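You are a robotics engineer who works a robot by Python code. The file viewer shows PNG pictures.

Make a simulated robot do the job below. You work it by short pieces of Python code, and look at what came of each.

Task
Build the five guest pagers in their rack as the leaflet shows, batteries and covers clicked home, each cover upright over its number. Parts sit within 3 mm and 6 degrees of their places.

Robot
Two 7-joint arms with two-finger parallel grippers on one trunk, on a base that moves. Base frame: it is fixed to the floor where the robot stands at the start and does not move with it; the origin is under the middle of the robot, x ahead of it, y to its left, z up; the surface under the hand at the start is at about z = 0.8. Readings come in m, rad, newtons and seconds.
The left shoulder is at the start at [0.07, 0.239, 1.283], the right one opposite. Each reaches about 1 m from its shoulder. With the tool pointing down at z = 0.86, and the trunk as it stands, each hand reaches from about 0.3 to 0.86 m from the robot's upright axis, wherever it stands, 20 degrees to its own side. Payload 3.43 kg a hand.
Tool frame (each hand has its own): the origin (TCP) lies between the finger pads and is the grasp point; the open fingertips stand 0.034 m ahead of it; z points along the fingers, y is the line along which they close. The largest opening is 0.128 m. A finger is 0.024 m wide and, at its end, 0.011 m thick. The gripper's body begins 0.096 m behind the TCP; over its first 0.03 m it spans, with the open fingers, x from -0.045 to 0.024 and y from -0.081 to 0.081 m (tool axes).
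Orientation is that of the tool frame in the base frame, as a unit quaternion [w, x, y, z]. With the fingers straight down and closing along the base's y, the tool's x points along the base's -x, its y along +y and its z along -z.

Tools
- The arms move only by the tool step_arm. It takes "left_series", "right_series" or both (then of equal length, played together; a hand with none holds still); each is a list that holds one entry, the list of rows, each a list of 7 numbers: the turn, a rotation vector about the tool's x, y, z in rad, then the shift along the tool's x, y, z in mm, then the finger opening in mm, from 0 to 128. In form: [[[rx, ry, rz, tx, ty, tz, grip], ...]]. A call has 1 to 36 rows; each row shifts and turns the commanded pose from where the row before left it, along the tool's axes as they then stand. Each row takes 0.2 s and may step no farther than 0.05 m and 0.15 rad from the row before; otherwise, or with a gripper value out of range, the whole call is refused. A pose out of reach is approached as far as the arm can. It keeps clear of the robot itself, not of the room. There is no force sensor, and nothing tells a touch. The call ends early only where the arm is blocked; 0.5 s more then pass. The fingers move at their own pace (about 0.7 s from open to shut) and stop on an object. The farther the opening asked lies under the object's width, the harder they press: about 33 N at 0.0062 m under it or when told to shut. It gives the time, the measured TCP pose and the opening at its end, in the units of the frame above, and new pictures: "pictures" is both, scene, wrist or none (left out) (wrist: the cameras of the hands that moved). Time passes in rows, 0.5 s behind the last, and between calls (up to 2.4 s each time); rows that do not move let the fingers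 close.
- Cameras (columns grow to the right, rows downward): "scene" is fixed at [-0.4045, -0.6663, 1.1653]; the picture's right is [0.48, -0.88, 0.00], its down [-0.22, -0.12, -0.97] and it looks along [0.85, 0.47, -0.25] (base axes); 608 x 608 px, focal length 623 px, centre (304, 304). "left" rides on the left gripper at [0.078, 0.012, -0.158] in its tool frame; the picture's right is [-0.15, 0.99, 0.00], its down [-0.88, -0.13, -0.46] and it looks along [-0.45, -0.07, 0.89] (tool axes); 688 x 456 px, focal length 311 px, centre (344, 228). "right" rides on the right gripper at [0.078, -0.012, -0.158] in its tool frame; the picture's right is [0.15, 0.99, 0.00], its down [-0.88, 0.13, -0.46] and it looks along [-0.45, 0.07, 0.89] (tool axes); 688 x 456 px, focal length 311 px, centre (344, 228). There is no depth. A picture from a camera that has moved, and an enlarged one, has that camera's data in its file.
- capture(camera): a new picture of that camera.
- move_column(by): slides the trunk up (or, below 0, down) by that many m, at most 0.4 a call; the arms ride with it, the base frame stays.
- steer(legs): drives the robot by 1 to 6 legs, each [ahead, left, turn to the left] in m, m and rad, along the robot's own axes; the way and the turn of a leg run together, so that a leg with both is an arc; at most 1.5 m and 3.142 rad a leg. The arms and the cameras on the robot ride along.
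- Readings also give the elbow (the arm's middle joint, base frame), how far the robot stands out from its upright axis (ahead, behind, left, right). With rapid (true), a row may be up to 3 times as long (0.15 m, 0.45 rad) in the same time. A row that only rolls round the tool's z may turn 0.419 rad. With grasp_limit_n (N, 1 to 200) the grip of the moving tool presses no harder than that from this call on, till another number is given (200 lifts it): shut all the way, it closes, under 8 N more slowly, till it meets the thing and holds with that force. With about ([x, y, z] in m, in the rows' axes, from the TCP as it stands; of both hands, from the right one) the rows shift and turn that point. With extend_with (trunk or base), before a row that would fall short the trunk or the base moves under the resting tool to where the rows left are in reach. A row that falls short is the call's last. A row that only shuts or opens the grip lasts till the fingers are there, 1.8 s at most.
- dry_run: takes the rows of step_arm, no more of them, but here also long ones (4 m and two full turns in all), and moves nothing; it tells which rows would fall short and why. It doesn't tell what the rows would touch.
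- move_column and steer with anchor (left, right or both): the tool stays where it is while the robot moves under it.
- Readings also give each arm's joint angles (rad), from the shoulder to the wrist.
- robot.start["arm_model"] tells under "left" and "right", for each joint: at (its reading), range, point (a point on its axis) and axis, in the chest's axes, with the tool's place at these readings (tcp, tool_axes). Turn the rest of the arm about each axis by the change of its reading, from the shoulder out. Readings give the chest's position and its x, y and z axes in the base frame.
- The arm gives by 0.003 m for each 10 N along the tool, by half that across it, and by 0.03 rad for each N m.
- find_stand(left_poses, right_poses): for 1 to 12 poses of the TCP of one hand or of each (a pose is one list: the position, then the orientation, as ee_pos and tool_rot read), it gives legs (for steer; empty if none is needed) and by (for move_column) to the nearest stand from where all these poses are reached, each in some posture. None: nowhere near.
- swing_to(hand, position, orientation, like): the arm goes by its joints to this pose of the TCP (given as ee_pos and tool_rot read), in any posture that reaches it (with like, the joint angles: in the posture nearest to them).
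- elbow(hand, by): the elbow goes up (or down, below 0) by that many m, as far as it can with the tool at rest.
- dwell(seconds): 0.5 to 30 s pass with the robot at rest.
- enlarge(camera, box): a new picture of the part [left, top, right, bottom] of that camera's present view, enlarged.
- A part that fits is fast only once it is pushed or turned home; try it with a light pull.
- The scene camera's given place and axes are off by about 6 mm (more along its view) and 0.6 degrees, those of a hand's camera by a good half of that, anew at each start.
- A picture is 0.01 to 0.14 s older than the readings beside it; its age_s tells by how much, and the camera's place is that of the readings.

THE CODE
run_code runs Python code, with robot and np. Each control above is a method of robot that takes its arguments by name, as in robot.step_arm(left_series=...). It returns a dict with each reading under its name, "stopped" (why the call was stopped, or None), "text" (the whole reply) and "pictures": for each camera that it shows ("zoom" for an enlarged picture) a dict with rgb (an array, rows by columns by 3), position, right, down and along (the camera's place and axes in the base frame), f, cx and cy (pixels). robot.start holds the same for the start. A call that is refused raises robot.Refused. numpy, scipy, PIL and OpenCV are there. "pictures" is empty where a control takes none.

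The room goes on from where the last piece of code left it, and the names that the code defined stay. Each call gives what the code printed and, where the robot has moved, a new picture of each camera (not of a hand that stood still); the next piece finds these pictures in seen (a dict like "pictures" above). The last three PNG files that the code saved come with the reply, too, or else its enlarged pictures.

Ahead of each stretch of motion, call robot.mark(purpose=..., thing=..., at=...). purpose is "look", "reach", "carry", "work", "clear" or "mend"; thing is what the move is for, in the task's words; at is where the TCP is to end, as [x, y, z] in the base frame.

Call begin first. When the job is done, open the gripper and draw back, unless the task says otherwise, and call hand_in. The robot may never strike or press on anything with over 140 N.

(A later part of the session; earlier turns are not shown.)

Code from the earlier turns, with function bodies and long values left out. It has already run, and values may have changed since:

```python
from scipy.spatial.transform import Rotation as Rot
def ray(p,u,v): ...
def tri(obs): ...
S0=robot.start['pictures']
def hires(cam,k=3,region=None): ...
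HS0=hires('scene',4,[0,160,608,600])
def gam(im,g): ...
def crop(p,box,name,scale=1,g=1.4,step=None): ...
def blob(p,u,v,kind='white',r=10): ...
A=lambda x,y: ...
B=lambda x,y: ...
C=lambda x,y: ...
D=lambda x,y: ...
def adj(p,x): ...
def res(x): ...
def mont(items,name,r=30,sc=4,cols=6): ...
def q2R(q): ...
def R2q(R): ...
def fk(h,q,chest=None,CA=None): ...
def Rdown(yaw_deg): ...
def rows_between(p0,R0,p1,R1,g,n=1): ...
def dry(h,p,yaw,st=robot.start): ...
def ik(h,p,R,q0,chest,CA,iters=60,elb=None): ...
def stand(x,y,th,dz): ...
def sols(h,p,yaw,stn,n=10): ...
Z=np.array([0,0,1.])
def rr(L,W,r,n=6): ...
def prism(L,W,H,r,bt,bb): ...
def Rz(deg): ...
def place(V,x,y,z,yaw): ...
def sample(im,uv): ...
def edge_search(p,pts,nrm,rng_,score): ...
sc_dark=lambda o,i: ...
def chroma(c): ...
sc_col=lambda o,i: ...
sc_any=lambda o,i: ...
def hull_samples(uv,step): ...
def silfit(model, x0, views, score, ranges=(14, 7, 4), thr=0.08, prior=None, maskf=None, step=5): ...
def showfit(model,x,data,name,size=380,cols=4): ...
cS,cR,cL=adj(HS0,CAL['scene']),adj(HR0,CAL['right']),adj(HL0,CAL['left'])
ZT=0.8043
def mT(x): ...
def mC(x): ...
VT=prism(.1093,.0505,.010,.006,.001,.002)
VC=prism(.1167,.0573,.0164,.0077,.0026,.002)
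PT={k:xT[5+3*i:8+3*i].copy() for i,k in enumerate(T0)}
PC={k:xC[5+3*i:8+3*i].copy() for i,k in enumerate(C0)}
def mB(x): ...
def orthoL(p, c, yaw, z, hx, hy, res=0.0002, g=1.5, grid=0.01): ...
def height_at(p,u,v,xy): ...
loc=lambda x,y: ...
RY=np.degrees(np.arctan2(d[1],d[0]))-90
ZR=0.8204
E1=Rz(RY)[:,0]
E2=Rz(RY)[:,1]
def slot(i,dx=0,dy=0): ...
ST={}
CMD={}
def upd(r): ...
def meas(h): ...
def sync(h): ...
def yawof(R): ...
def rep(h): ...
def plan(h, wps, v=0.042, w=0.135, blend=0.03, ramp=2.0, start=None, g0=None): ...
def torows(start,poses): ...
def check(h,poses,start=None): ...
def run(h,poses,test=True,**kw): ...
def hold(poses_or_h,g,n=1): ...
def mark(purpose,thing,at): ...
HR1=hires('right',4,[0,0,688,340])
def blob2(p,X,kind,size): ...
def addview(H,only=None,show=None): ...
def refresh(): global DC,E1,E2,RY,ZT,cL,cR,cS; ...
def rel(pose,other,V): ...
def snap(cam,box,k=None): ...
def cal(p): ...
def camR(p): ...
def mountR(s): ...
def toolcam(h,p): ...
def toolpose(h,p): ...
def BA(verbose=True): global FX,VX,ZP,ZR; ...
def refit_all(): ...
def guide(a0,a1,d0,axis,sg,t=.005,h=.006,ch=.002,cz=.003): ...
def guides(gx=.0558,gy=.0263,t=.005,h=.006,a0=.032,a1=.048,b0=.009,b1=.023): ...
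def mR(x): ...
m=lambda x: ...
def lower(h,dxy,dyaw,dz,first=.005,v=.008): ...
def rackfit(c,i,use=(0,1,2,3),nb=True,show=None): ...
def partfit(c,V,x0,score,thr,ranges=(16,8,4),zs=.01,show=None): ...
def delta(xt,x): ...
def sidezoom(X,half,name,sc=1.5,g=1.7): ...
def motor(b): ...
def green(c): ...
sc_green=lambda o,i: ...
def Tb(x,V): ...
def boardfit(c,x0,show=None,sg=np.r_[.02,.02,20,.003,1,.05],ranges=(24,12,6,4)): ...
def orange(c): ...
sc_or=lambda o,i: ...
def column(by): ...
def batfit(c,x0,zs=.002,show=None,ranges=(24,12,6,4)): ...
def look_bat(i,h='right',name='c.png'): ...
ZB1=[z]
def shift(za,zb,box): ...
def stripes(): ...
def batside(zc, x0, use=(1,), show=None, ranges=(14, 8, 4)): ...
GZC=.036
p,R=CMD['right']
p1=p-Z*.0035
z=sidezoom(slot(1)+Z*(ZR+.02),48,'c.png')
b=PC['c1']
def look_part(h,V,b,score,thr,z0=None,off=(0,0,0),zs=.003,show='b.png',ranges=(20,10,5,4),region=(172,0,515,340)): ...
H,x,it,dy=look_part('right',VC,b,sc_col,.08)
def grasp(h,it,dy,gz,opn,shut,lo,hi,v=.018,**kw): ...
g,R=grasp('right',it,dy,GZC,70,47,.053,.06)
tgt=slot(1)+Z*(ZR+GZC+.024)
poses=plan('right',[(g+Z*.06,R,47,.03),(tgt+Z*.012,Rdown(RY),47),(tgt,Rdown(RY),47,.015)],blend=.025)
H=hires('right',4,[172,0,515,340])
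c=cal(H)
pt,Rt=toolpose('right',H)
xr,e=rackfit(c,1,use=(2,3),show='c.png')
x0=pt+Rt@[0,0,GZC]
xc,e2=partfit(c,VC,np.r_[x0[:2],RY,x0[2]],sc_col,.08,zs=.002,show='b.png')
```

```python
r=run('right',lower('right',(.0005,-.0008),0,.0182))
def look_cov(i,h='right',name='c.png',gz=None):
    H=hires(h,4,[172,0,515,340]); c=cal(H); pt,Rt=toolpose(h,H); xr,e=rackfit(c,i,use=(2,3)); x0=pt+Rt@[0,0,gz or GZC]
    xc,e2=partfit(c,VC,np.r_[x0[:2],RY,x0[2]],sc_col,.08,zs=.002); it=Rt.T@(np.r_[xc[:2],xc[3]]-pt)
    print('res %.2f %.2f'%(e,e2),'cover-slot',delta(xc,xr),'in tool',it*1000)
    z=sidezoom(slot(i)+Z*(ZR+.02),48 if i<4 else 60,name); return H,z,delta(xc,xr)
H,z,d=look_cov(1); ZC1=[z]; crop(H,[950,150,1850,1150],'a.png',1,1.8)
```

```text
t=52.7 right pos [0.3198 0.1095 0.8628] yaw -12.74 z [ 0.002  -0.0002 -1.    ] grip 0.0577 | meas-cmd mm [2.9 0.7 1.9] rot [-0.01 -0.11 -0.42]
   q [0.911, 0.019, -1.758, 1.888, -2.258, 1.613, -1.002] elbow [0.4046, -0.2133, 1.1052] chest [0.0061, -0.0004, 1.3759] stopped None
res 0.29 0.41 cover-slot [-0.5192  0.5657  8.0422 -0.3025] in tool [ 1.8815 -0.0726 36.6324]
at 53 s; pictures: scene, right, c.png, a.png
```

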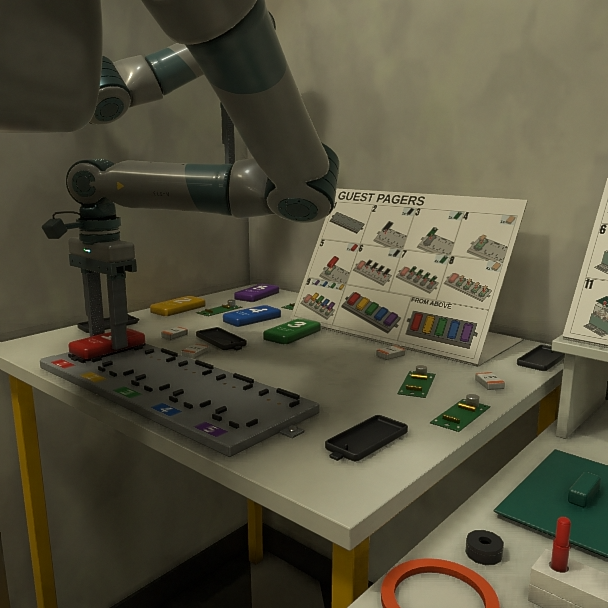

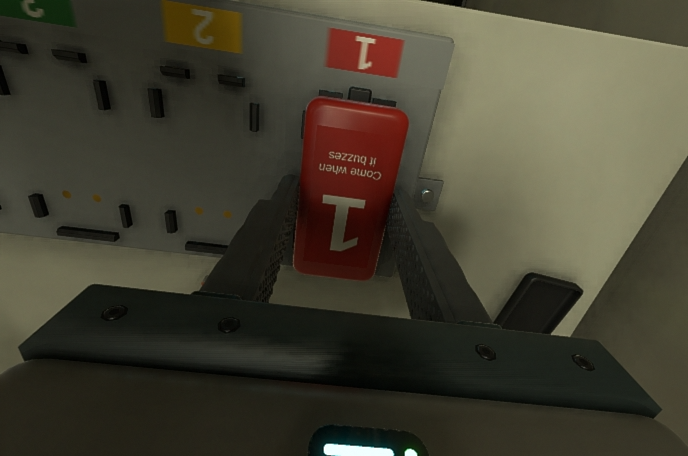

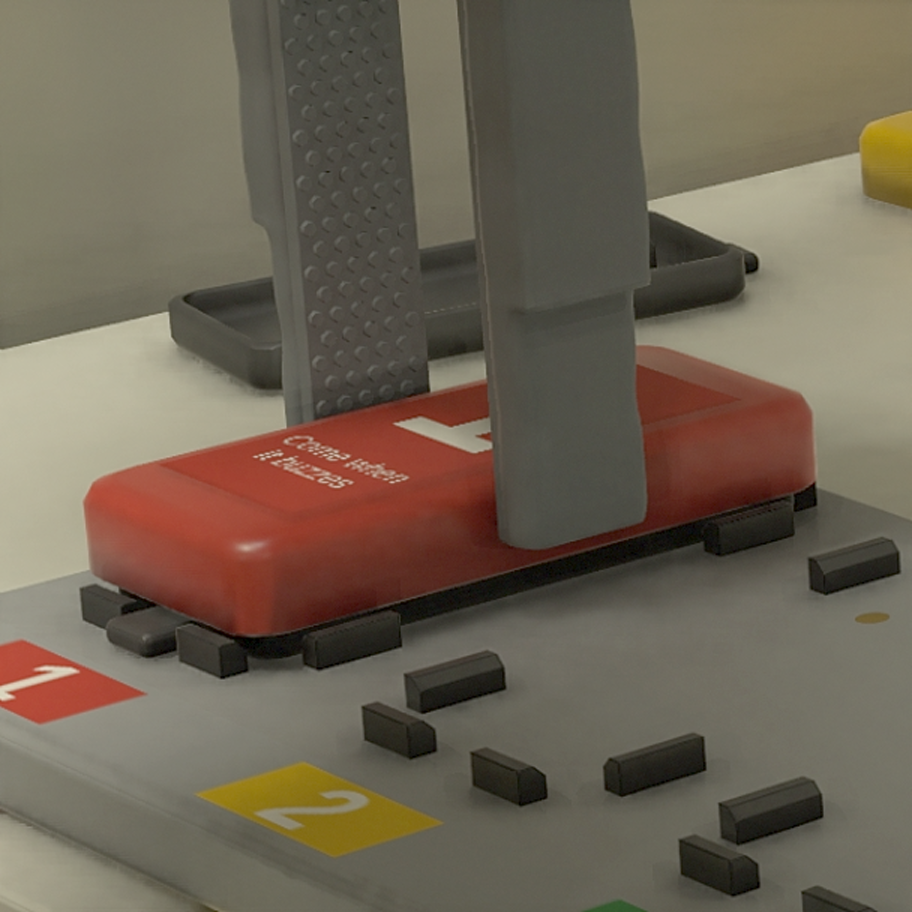

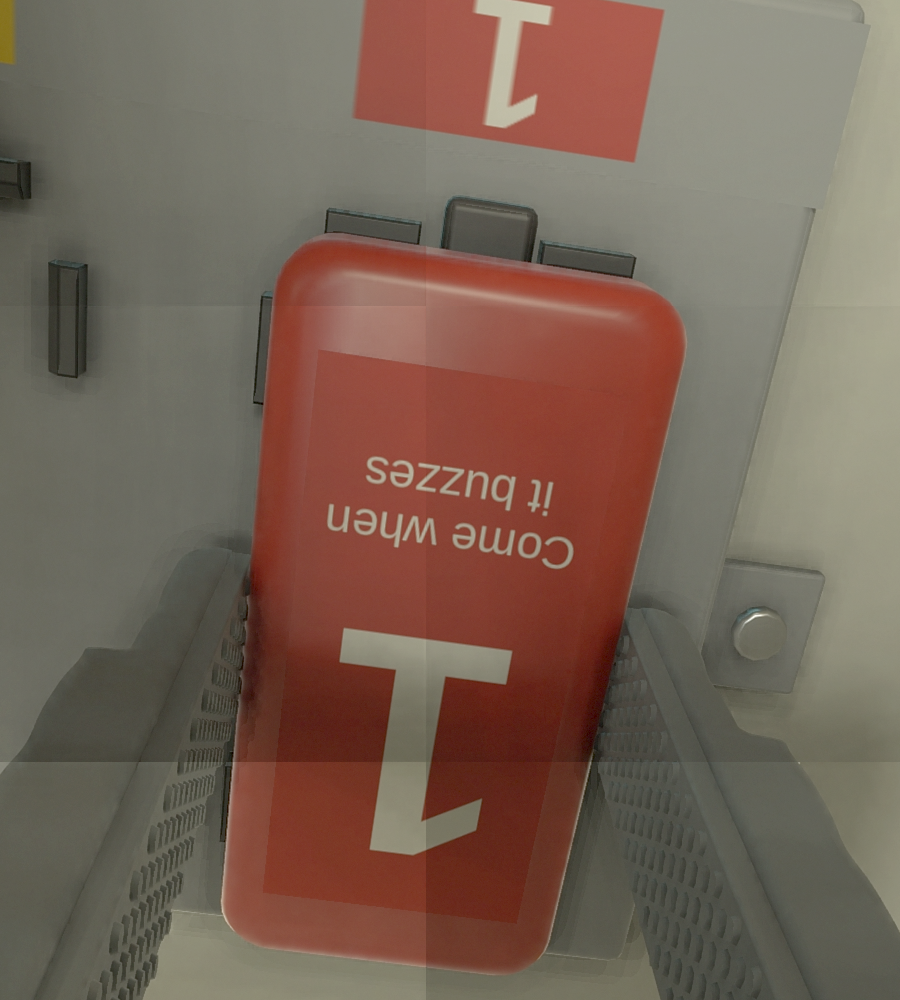

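```python
mark('work','cover 1',CMD['right'][0])
p,R=CMD['right']; r=run('right',plan('right',[(p-Z*.0085,R,47,.004)]))
H,z,d=look_cov(1); ZC1.append(z)
print('text px',shift(ZC1[0],z,np.array([245,425,415,495])/1.5),'far corner',shift(ZC1[0],z,np.array([740,370,830,430])/1.5),'tab',shift(ZC1[0],z,np.array([105,615,175,660])/1.5))
```

```text
t=53.7 right pos [0.3198 0.1096 0.8627] yaw -12.63 z [ 0.  0. -1.] grip 0.0577 | meas-cmd mm [ 2.9  0.8 10.3] rot [ 0.    0.   -0.31]
   q [0.911, 0.017, -1.758, 1.883, -2.257, 1.609, -1.005] elbow [0.4046, -0.2133, 1.1052] chest [0.004, -0.0002, 1.3754] stopped None
res 0.28 0.42 cover-slot [-0.5167  0.6899  7.8395 -0.2786] in tool [ 1.8691 -0.0709 36.6836]
text px (array([ 0.2454, -0.9502]), 0.9434239864349365) far corner (array([ 0.1618, -0.3748]), 0.9974839687347412) tab (array([-0.3563,  0.36  ]), 0.983058512210846)
at 54 s; pictures: scene, c.png
```

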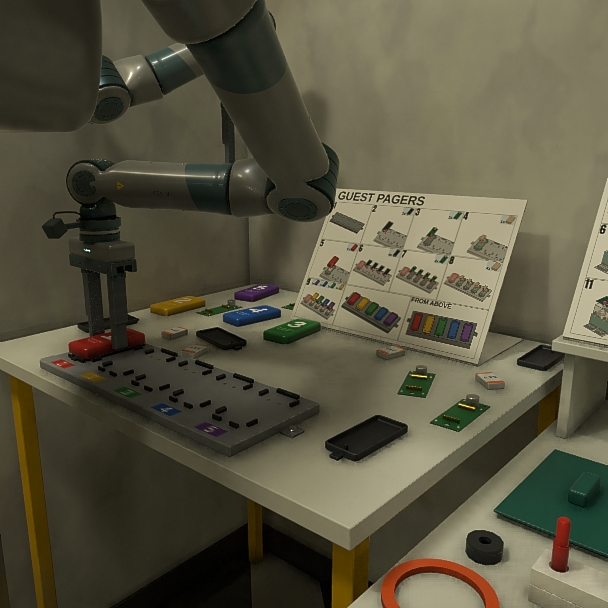

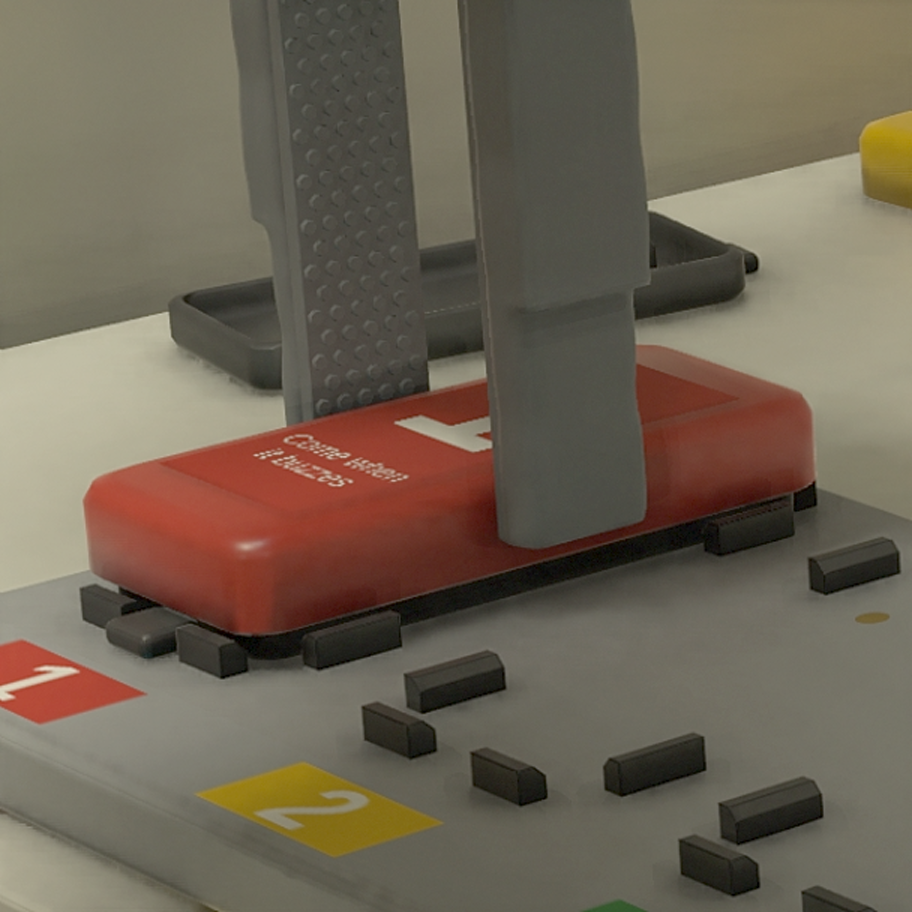

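```python
p,R=CMD['right']; r=run('right',plan('right',[(p+Z*.013,R,47,.005)]))
H,z,d=look_cov(1); ZC1.append(z)
print('text px',shift(ZC1[0],z,np.array([245,425,415,495])/1.5),'far corner',shift(ZC1[0],z,np.array([740,370,830,430])/1.5),'tab',shift(ZC1[0],z,np.array([112,620,170,660])/1.5))
```

```text
t=55.2 right pos [0.3176 0.1102 0.8657] yaw -12.63 z [ 0.0018 -0.0022 -1.    ] grip 0.0577 | meas-cmd mm [0.7 1.4 0.3] rot [-0.13 -0.1  -0.31]
   q [0.915, 0.017, -1.759, 1.894, -2.253, 1.616, -0.997] elbow [0.407, -0.2124, 1.111] chest [0.0058, 0.0011, 1.3748] stopped None
res 0.28 0.48 cover-slot [ 0.3571  0.0393  9.8501 -0.2592] in tool [ 0.7041 -0.0386 36.6265]
text px (array([-0.3249, -6.971 ]), 0.9138284921646118) far corner (array([-0.5685, -7.1226]), 0.9968094229698181) tab (array([-0.6192, -4.936 ]), 0.891040563583374)
at 55 s; pictures: scene, c.png
```

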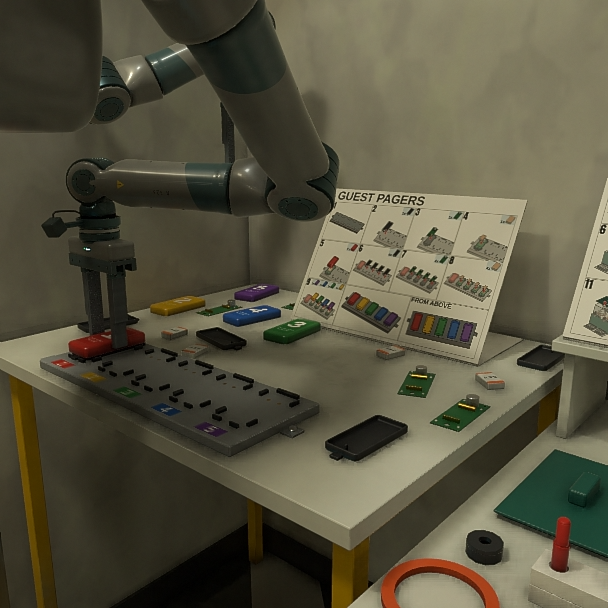

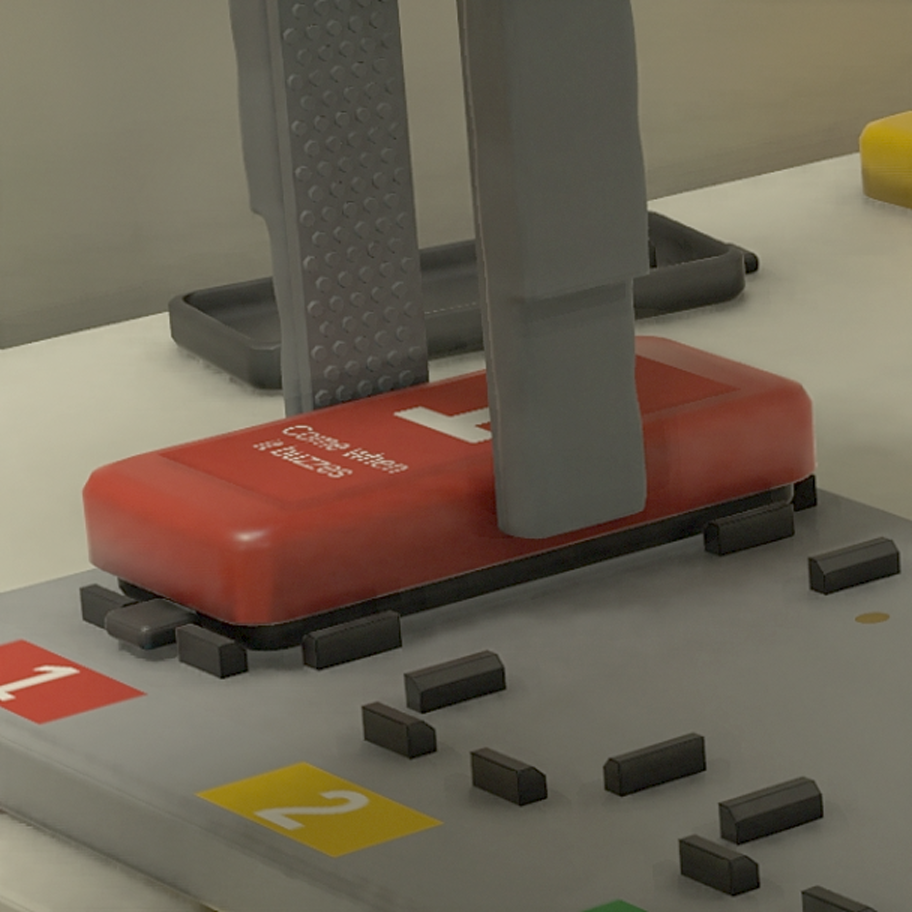

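```python
p,R=CMD['right']; p1=p-Z*.0037; mark('clear','cover 1',p+Z*.04)
poses=plan('right',[(p1,R,47,.004)]); poses+=hold(poses,68,1); r=run('right',poses)
z=sidezoom(slot(1)+Z*(ZR+.02),48,'c.png'); print('text px',shift(ZC1[0],z,np.array([245,425,415,495])/1.5),'tab',shift(ZC1[0],z,np.array([112,620,170,660])/1.5))
GZT=.0348
b=PT['Tc']; g=np.r_[b[:2],ZT+GZT]; mark('reach','tray for pager 3',g)
poses=plan('right',[(p1+Z*.045,R,68,.025),(g+Z*.06,Rdown(b[2]),64),(g+Z*.028,Rdown(b[2]),64,.025)],blend=.018)
r=run('right',poses)
H,x,it,dy=look_part('right',VT,b,sc_dark,.2)
```

```text
t=56.2 right pos [0.3185 0.1095 0.8609] yaw -12.74 z [-0.0002 -0.002  -1.    ] grip 0.0676 | meas-cmd mm [ 1.6  0.7 -0.8] rot [-0.11  0.01 -0.42]
   q [0.911, 0.019, -1.763, 1.887, -2.257, 1.607, -1.0] elbow [0.4078, -0.2151, 1.1093] chest [0.006, 0.0011, 1.3749] stopped None
text px (array([ 1.0356, -1.014 ]), 0.9709343314170837) tab (array([1.114 , 0.7395]), 0.9830418825149536)
t=59.7 right pos [0.4939 0.0052 0.8659] yaw 65.66 z [ 0.0049 -0.004  -1.    ] grip 0.0636 | meas-cmd mm [ 0.3 -0.3 -0.1] rot [-0.23 -0.28  0.01]
   q [1.239, 0.232, -1.897, 1.712, -1.979, 1.243, -2.681] elbow [0.4655, -0.3074, 1.2238] chest [0.0065, 0.0011, 1.3739] stopped None
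fit [ 0.4941  0.005  65.634   0.8051] res 0.42 in tool [ 0.8462 -0.0726 61.3921] dyaw -0.02
at 60 s; pictures: scene, right, c.png, b.png
```

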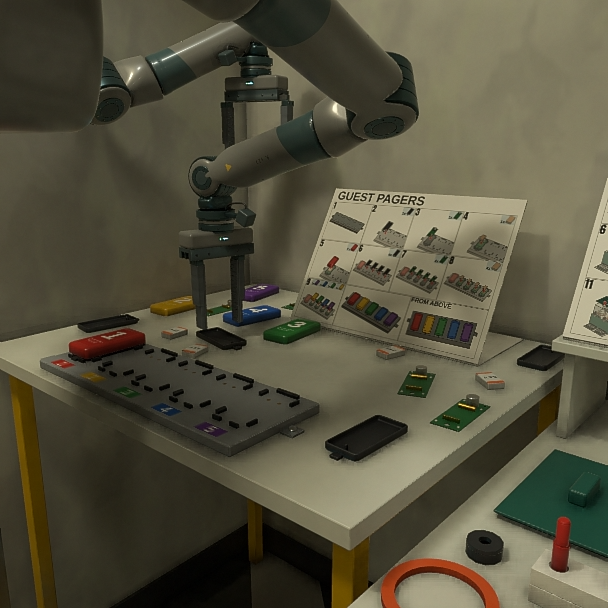

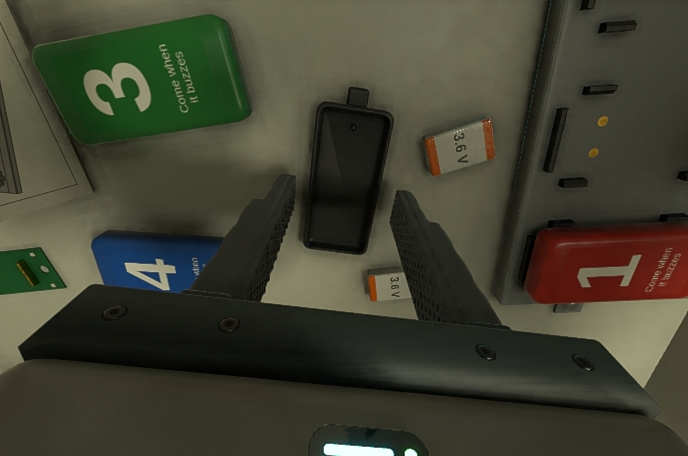

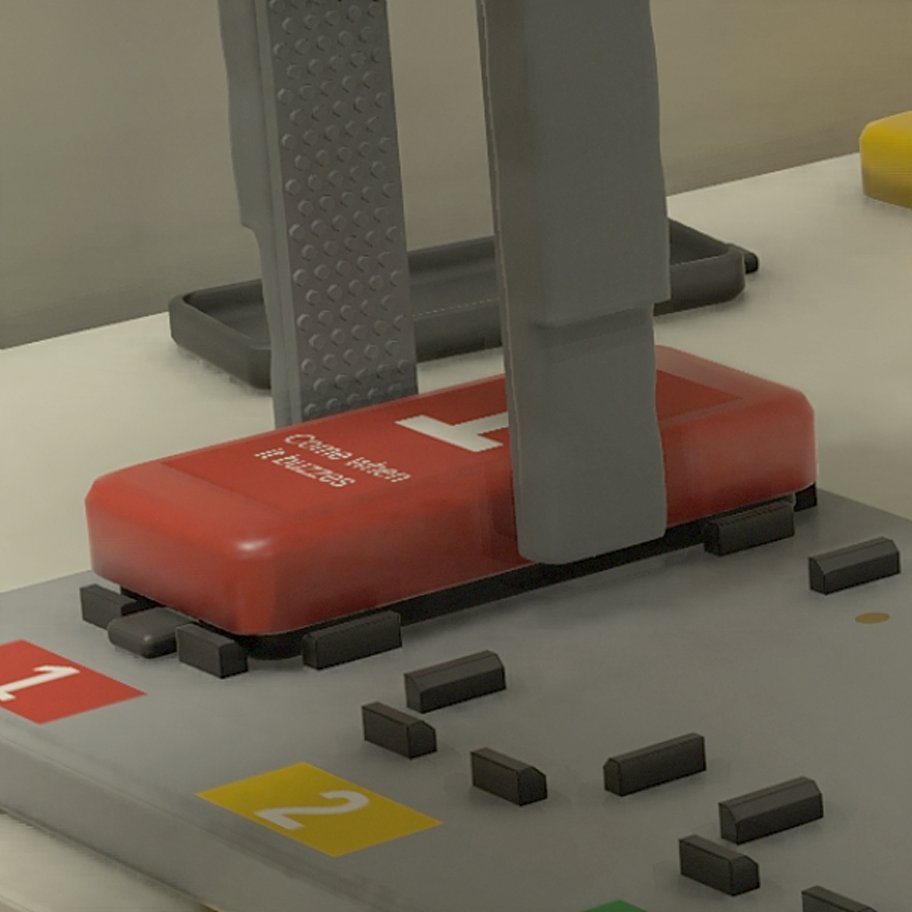

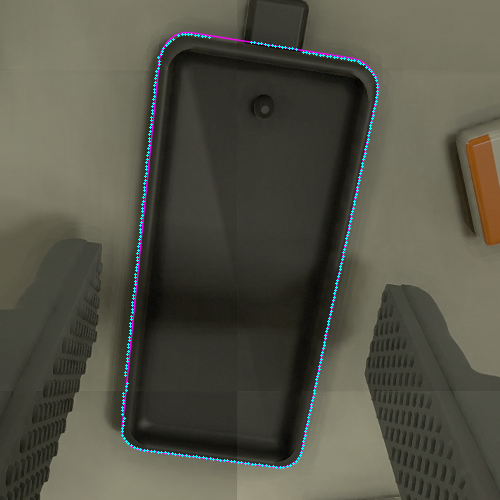

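```python
VT=prism(.110,.0509,.010,.006,.001,.002)
it[2]+=.0014
g,R=grasp('right',it,dy,GZT,64,40,.046,.053)
tgt=slot(3)+Z*(ZR+GZT+.014); mark('carry','tray for pager 3',slot(3)+Z*(ZR+GZT))
poses=plan('right',[(g+Z*.06,R,40,.03),(tgt+Z*.02,Rdown(RY),40),(tgt,Rdown(RY),40,.015)],blend=.025)
r=run('right',poses)
def look_tray(i,h='right',inhand=(0,0,GZT),show='b.png',use=(0,1,2,3),nb=True,region=(172,0,515,340),zt=None):
    H=hires(h,4,list(region)); c=cal(H); pt,Rt=toolpose(h,H); xr,e=rackfit(c,i,use=use,nb=nb,show='c.png' if show else None); x0=pt+Rt@np.array(inhand)
    xt,e2=partfit(c,VT,np.r_[x0[:2],RY,x0[2]],sc_dark,.12,zs=.002,show=show); d=delta(xt,xr)
    print('res %.2f %.2f'%(e,e2),'tray-slot',d,'in tool',Rt.T@(np.r_[xt[:2],xt[3]]-pt)*1000); return H,d
H,d=look_tray(3)
```

```text
t=61.3 right pos [0.4943 0.0038 0.838 ] yaw 65.50 z [ 0.0049 -0.004  -1.    ] grip 0.0499 | meas-cmd mm [ 0.9 -0.9  0. ] rot [-0.23 -0.28 -0.13]
   q [1.201, 0.222, -1.918, 1.658, -2.007, 1.206, -2.702] elbow [0.4618, -0.3032, 1.2109] chest [0.0065, 0.0011, 1.3738] stopped None
t=65.3 right pos [ 0.2764 -0.0654  0.8682] yaw -12.52 z [ 0.0038 -0.0024 -1.    ] grip 0.0499 | meas-cmd mm [-1.8  0.8  0.3] rot [-0.14 -0.22 -0.19]
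   q [0.859, 0.429, -1.813, 2.302, -2.412, 1.641, -0.993] elbow [0.3689, -0.3883, 1.1077] chest [0.005, -0.0003, 1.3754] stopped None
res 0.37 0.49 tray-slot [ 1.056   0.1522 13.0692 -0.1858] in tool [-1.2781  0.0476 36.0233]
at 65 s; pictures: scene, right, c.png, b.png
```

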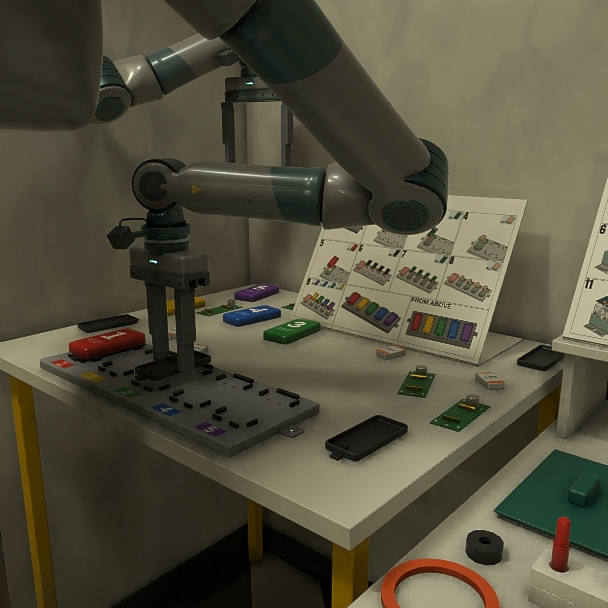

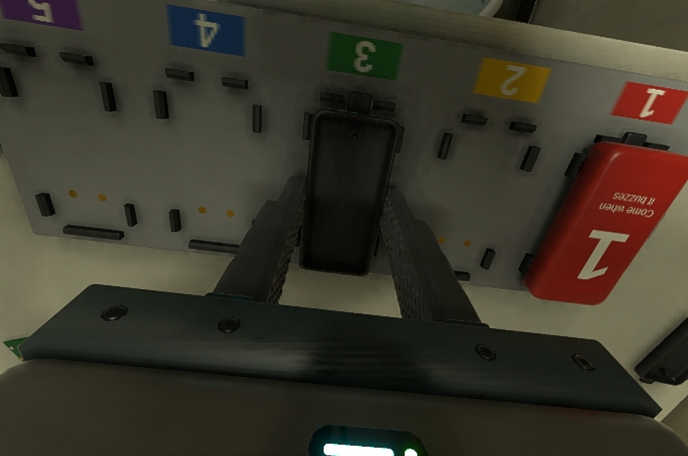

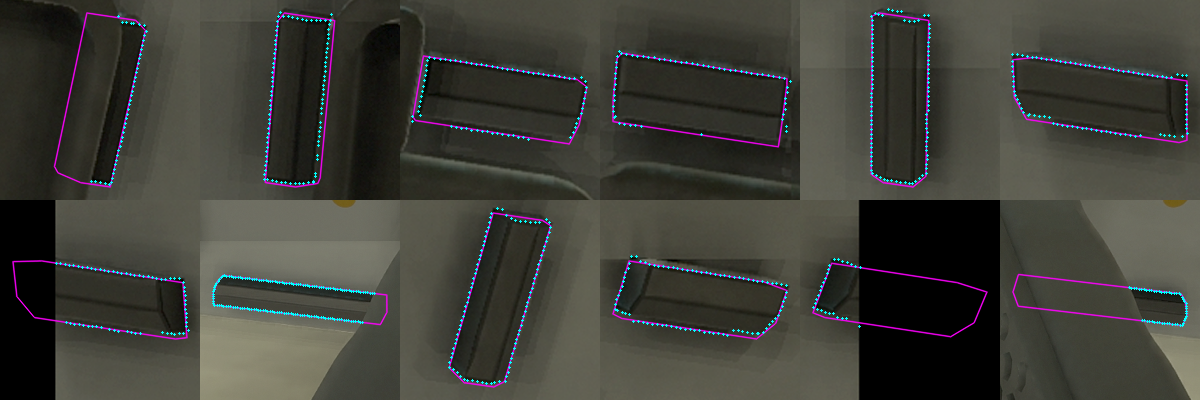

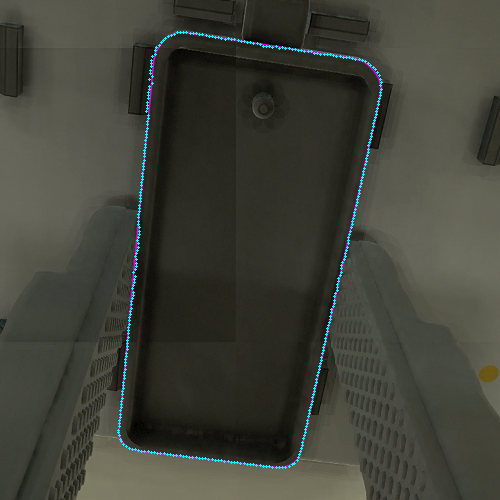

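```python
r=run('right',lower('right',(-.0008,-.00015),.18,.0143))
H,d=look_tray(3,show=None); z=sidezoom(slot(3)+Z*(ZR+.01),55,'a.png')
if abs(d[0])<1.3 and abs(d[1])<1.2 and d[2]<1.5:
    mark('clear','tray for pager 3',CMD['right'][0]+Z*.04); r=run('right',hold('right',62,1),test=False)
# gripper body size, from the scene and hand pictures at the start
zb=HS0
for nm,uv in [('front lower left',(375,412)),('front lower right',(838,417)),('upper left',(381,232)),('upper right',(822,228))]:
    u,v=215+uv[0]/1.7*170/608,80+uv[1]/1.7*170/608
    o,dd=ray(cal(dict(S0['scene'],cam='scene')),u,v); pr=np.array(robot.start['right_ee_pos']); t=(pr[0]-.024-o[0])/dd[0]; print(nm,o+dd*t-pr)
crop(HR1,[0,350,800,1150],'b.png',1.2,1.5,100)
```

```text
t=66.4 right pos [ 0.2761 -0.0651  0.8537] yaw -12.52 z [-0.0002 -0.002  -1.    ] grip 0.0499 | meas-cmd mm [-1.3  1.1  0.1] rot [-0.11  0.01 -0.37]
   q [0.845, 0.428, -1.826, 2.271, -2.431, 1.616, -1.009] elbow [0.3641, -0.3905, 1.1025] chest [0.0049, -0.0004, 1.3754] stopped None
res 0.39 0.34 tray-slot [-0.0177  0.8933 -0.6405 -0.1834] in tool [-1.3986  0.1291 36.5251]
t=67.0 right pos [ 0.2799 -0.0649  0.8524] yaw -12.52 z [-0.0022 -0.0018 -1.    ] grip 0.0619 | meas-cmd mm [ 2.5  1.3 -1.2] rot [-0.1   0.13 -0.37]
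   q [0.846, 0.429, -1.824, 2.267, -2.428, 1.611, -1.012] elbow [0.3663, -0.3894, 1.1069] chest [0.0051, -0.0004, 1.3753] stopped None
front lower left [-0.024   0.0622  0.0999]
front lower right [-0.024  -0.0685  0.0993]
upper left [-0.024   0.0599  0.1444]
upper right [-0.024  -0.0633  0.1433]
at 67 s; pictures: scene, right, a.png, b.png
```

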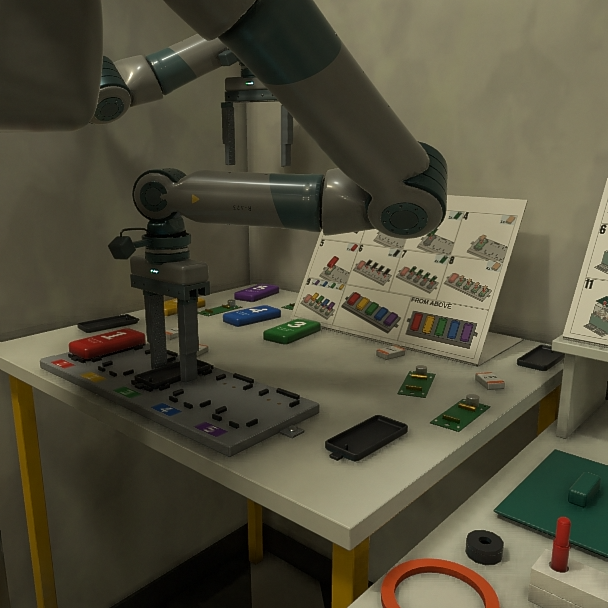

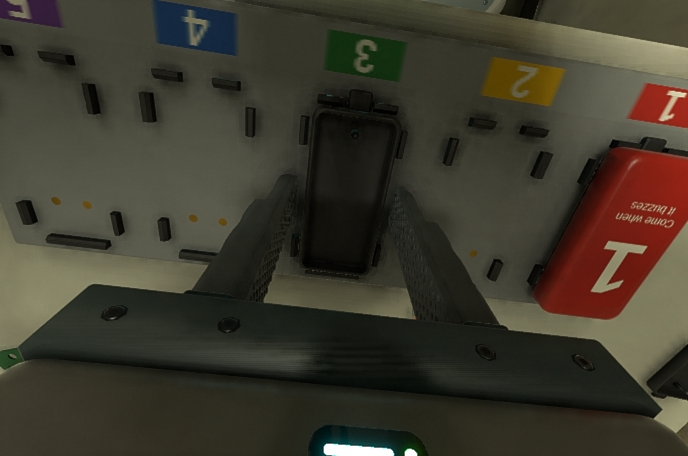

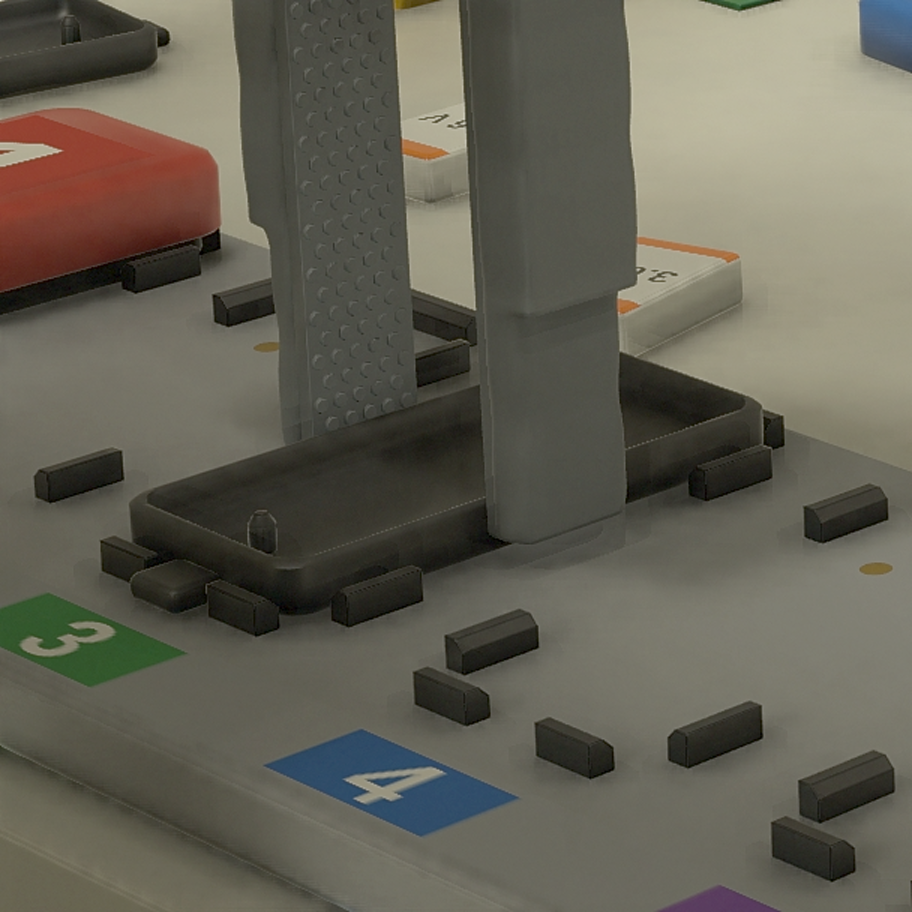

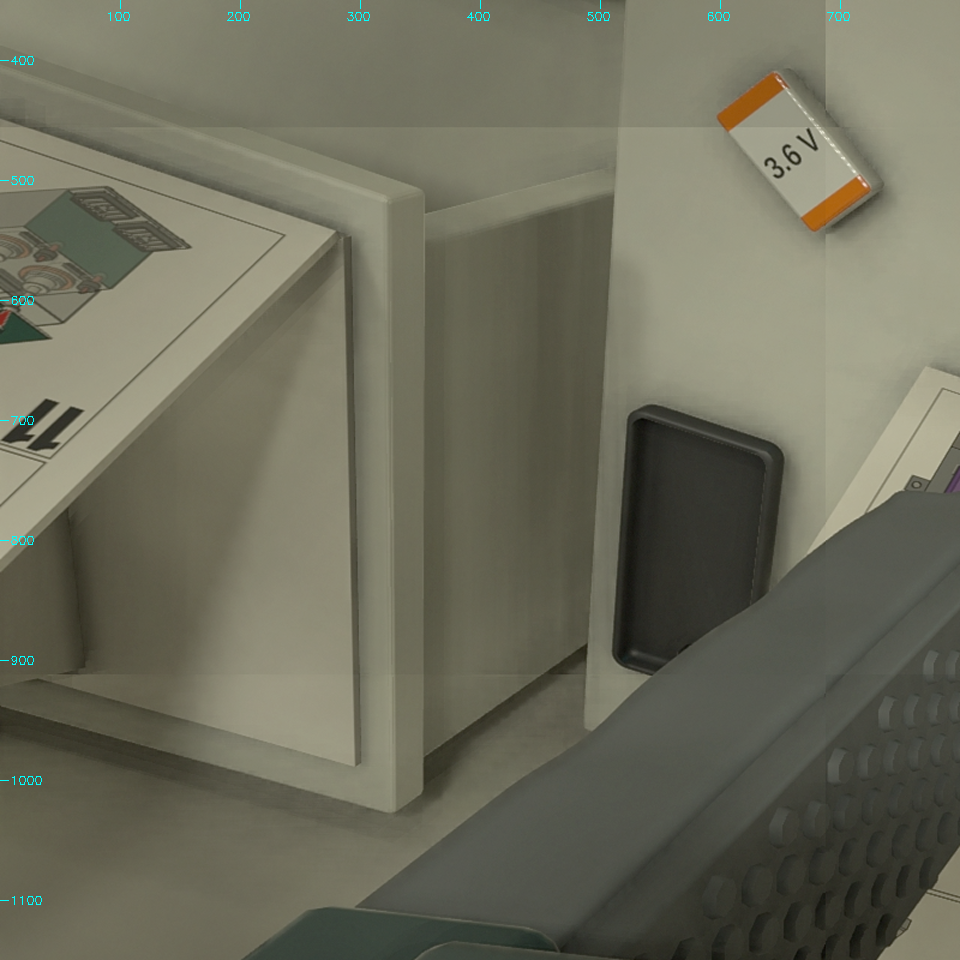

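```python
cR1=cal(HR1)
def tf(X): return np.array([X@E1,X@E2,X[2]])
NB,e=tri([(cR1,335/1.2,350+232/1.2),(cS,1900+317/.9,650+626/.9)]); print('other BL',tf(NB),e)
SH,e=tri([(cR1,388/1.2,350+200/1.2),(cS,1900+278/.9,650+644/.9)]); print('shelf top corner',tf(SH),e)
OB_,e=tri([(cR1,929/1.2,350+367/1.2),(cS,*B(975,248)),(cR,694/1.1,450+328/1.1)]); print('our BR',tf(OB_),e)
# other leaflet's edge as the cut of two view planes
def plane(c,a,b): o,d1=ray(c,*a); _,d2=ray(c,*b); n=np.cross(d1,d2); return n/np.linalg.norm(n),o
n1,o1=plane(cR1,(335/1.2,350+232/1.2),(0,350+560/1.2)); n2,o2=plane(cS,(1900+317/.9,650+626/.9),(1900+478/.9,650+52/.9))
d=np.cross(n1,n2); d/=d[2]; print('edge dir',tf(d))
n1,o1=plane(cR,(694/1.1,450+328/1.1),(520/1.1,450+575/1.1)); n2,o2=plane(cS,B(975,248),(1900+188/.9,650+135/.9)); d=np.cross(n1,n2); d/=d[2]; print('our edge dir',tf(d))
te=np.r_[PT['Te'][:2],ZT]; print('Te',tf(te),PT['Te'][2]-180-RY)
LE=30
def Rlean(yaw,deg): return Rdown(yaw)@Rot.from_euler('y',-deg,degrees=True).as_matrix()
yE=PT['Te'][2]-180; RE=Rlean(yE,LE); print('tool z',tf(RE[:,2]))
ax=Rz(yE)
tipE=te+ax@[-.017,.008,.0015+.012*np.sin(np.radians(LE))]; gE=tipE-RE[:,2]*.031
for nm,v in [('body front low R',[-.045,-.066,-.096]),('body front low L',[-.045,.066,-.096]),('body front top R',[-.045,-.066,-.145]),('body rear low R',[.024,-.066,-.096]),('finger L top',[-.012,.053,-.09]),('finger R top',[-.012,-.053,-.09]),('camera',[.1,-.012,-.15])]:
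    X=tf(gE+RE@v); print(nm,X,'ours',X[0]-(tf(OB_)[0]+(X[2]-OB_[2])*.566),'other',X[0]-(tf(NB)[0]+(X[2]-NB[2])*.56))
preE=gE-RE[:,2]*.10
p,R=CMD['right']
posesE=plan('right',[(p+Z*.05,R,62,.025),(preE-E1*.10+Z*.02+E2*.01,RE,72),(preE,RE,72,.03)],blend=.04)
print(len(posesE),check('right',posesE+plan('right',[(gE,RE,72)],start=(preE,RE))))
```

```text
other BL [ 0.6538 -0.4502  0.8874] [np.float64(0.0007385300095719705), np.float64(0.0007385300095716512)]
shelf top corner [ 0.6415 -0.4399  0.8809] [np.float64(0.00020757643881211615), np.float64(0.00020757643881227442)]
our BR [ 0.669  -0.3145  0.8075] [np.float64(0.0016741428610802767), np.float64(0.0011939123072841492), np.float64(0.0005025332766828933)]
edge dir [0.5764 0.0034 1.    ]
our edge dir [ 0.5571 -0.0028  1.    ]
Te [ 0.7717 -0.3831  0.8032] 0.23056457939972574
tool z [ 0.5    0.002 -0.866]
body front low R [ 0.7304 -0.4413  0.9432] ours -0.015366217505792035 other 0.04540782552198486
body front low L [ 0.7299 -0.3093  0.9432] ours -0.015897398730646328 other 0.04487664429713056
body front top R [ 0.7059 -0.4414  0.9856] ours -0.06388436768461303 other -0.0028557131881233877
body rear low R [ 0.6707 -0.4415  0.9087] ours -0.055594486541083454 other 0.00497255648669348
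finger L top [ 0.7043 -0.3224  0.9215] ours -0.029143694377040452 other 0.03150017173620023
finger R top [ 0.7048 -0.4284  0.9215] ours -0.028717139757081678 other 0.03192672635615901
camera [ 0.5776 -0.3879  0.9174] ours -0.15359016755897448 other -0.09297053230037133
18 every row is in reach
at 67 s; pictures: scene
```

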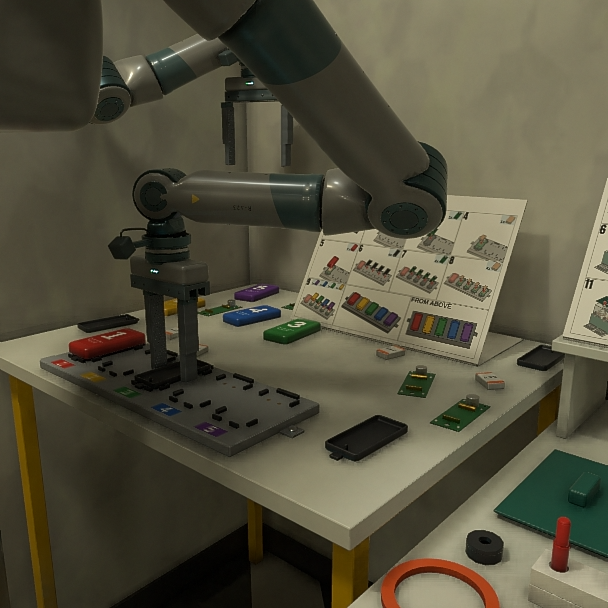

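```python
W=lambda e1,e2,z: E1*e1+E2*e2+Z*z
inE=RE.T@(te-gE); inE[1]=0; print('tray in tool',inE)
R4=Rlean(RY-180,LE); h4=slot(4)+Z*(ZR+.014)-R4@inE; print(tf(h4))
def carryE(g): return plan('right',[(g+Z*.012-E1*.002,RE,40,.012),(g-RE[:,2]*.10,RE,40,.025),(W(.57,-.33,.93),Rlean(yE-10,LE),40),(W(.44,-.21,.93),Rlean(RY-100,LE),40),(h4+Z*.025,R4,40),(h4,R4,40,.015)],start=(g,RE),blend=.03)
allp=posesE+plan('right',[(gE,RE,72)],start=(preE,RE))+carryE(gE); print(len(allp),check('right',allp))
mark('reach','tray for pager 4',gE)
r=run('right',posesE)
H=hires('right',4,[0,0,688,340]); c=cal(H); HE=H
x,e=partfit(c,VT,np.r_[PT['Te'],ZT],sc_dark,.2,ranges=(20,10,5,4),zs=.001,show='b.png'); print(x,e,PT['Te'])
crop(H,[300,0,2400,1368],'a.png',.65,1.5,200)
```

```text
tray in tool [-0.011  0.     0.046]
[ 0.3184 -0.0953  0.8675]
55 every row is in reach
t=71.2 right pos [ 0.5921 -0.5135  0.9269] yaw -12.39 z [ 0.4882 -0.1054 -0.8663] grip 0.0716 | meas-cmd mm [-1.1  0.4  2.8] rot [ 0.1   0.02 -0.25]
   q [1.229, 1.25, -1.815, 1.813, -2.416, 0.777, -1.92] elbow [0.2242, -0.6379, 1.31] chest [0.0058, -0.0025, 1.3702] stopped None
[  0.6721  -0.5398 167.6959   0.8034] 0.1742274143782811 [  0.6722  -0.539  167.9096]
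at 71 s; pictures: scene, right, b.png, a.png
```

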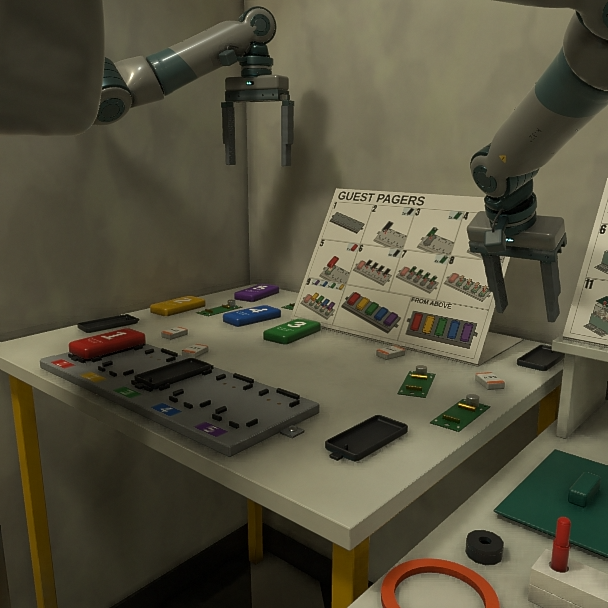

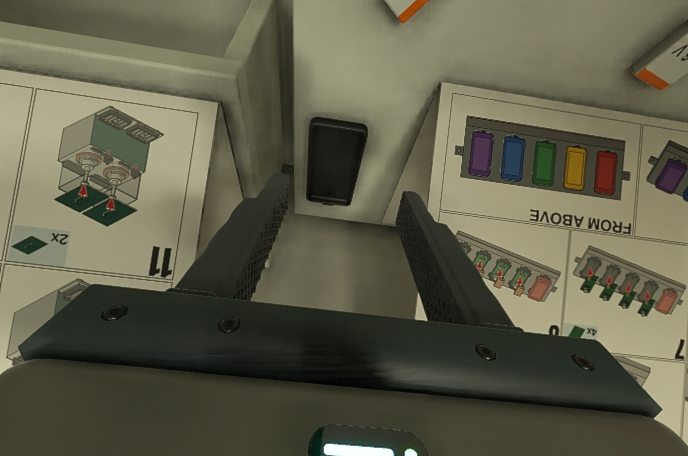

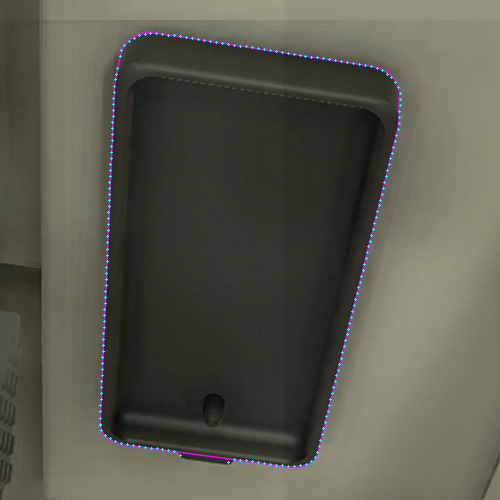

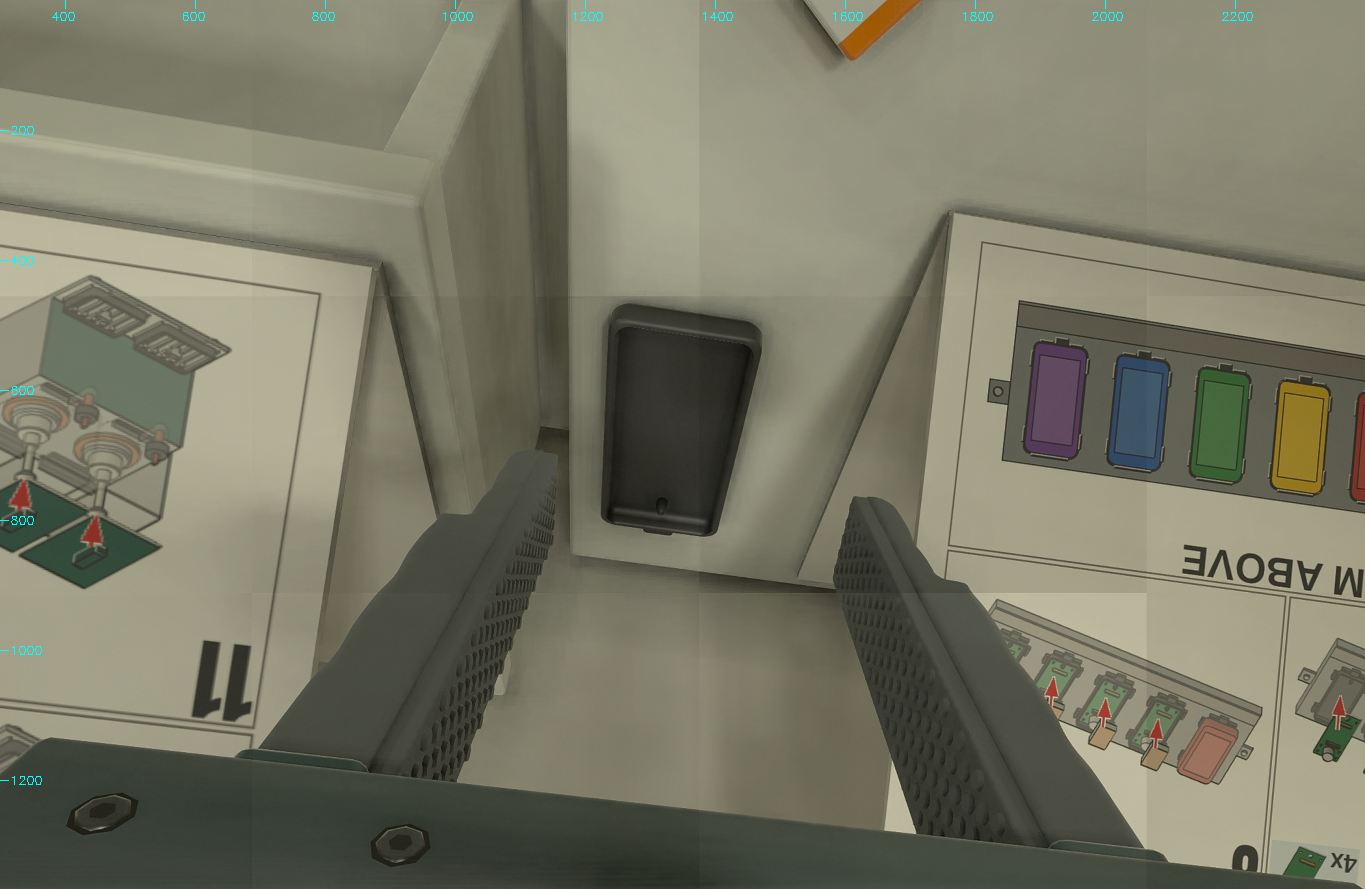

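```python
P=lambda x,y:(300+x/.65,y/.65)
pt,Rt=toolpose('right',HE)
for nm,uvs,base,sl in (('other',[P(375,267),P(345,460),P(313,675)],NB,.5764),('ours',[P(953,213),P(918,540),P(887,800)],OB_,.557)):
    n=E1-Z*sl
    for uv in uvs:
        o,dd=ray(c,*uv); X=o+dd*((base-o)@n)/(dd@n); print(nm,tf(X),'in tool y',(Rt.T@(X-pt))[1])
print('tray in tool',Rt.T@(np.r_[x[:2],x[3]]-pt),'wanted',RE.T@(te-gE)); print(tf(pt),tf(CMD['right'][0]),tf(meas('right')[0]))
```

```text
other [ 0.6532 -0.4497  0.8865] in tool y -0.07430446307408942
other [ 0.6732 -0.4499  0.9211] in tool y -0.07445112144282023
other [ 0.6948 -0.4498  0.9586] in tool y -0.07434037129421314
ours [ 0.6682 -0.314   0.8061] in tool y 0.061307300035331865
ours [ 0.7141 -0.3139  0.8885] in tool y 0.061457601108382214
ours [ 0.7489 -0.3146  0.951 ] in tool y 0.06069975779154425
tray in tool [-0.0111 -0.0089  0.1496] wanted [-0.011 -0.008  0.046]
[ 0.6873 -0.3754  0.9273] [ 0.6892 -0.3755  0.9241] [ 0.688  -0.3753  0.9269]
at 71 s; pictures: none, as the robot has not moved
```

```python
p,R=CMD['right']; g=p+R@[0,-.001,.1015]
r=run('right',plan('right',[(g,R,72,.022)]))
H=hires('right',4,[172,0,515,340]); c=cal(H); pt,Rt=toolpose('right',H)
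x,e=partfit(c,VT,np.r_[x[:3],ZT],sc_dark,.2,ranges=(20,10,5,4),zs=.002,show='b.png'); it=Rt.T@(np.r_[x[:2],x[3]]-pt); print(x,e,it)
print('tip corner above table',(pt+Rt@[.0117,0,.031])[2]-x[3])
```

```text
t=73.6 right pos [ 0.6402 -0.5258  0.8389] yaw -12.39 z [ 0.4882 -0.1054 -0.8663] grip 0.0716 | meas-cmd mm [-2.4 -0.3  2.7] rot [ 0.1   0.02 -0.25]
   q [1.105, 1.063, -1.817, 1.47, -2.41, 0.588, -1.941] elbow [0.2741, -0.5996, 1.2595] chest [0.0062, -0.0025, 1.3702] stopped None
[  0.672   -0.5397 167.8542   0.8032] 0.22372531467631235 [-0.0115 -0.0062  0.0468]
tip corner above table 0.0021116981964587334
at 74 s; pictures: scene, right, b.png
```

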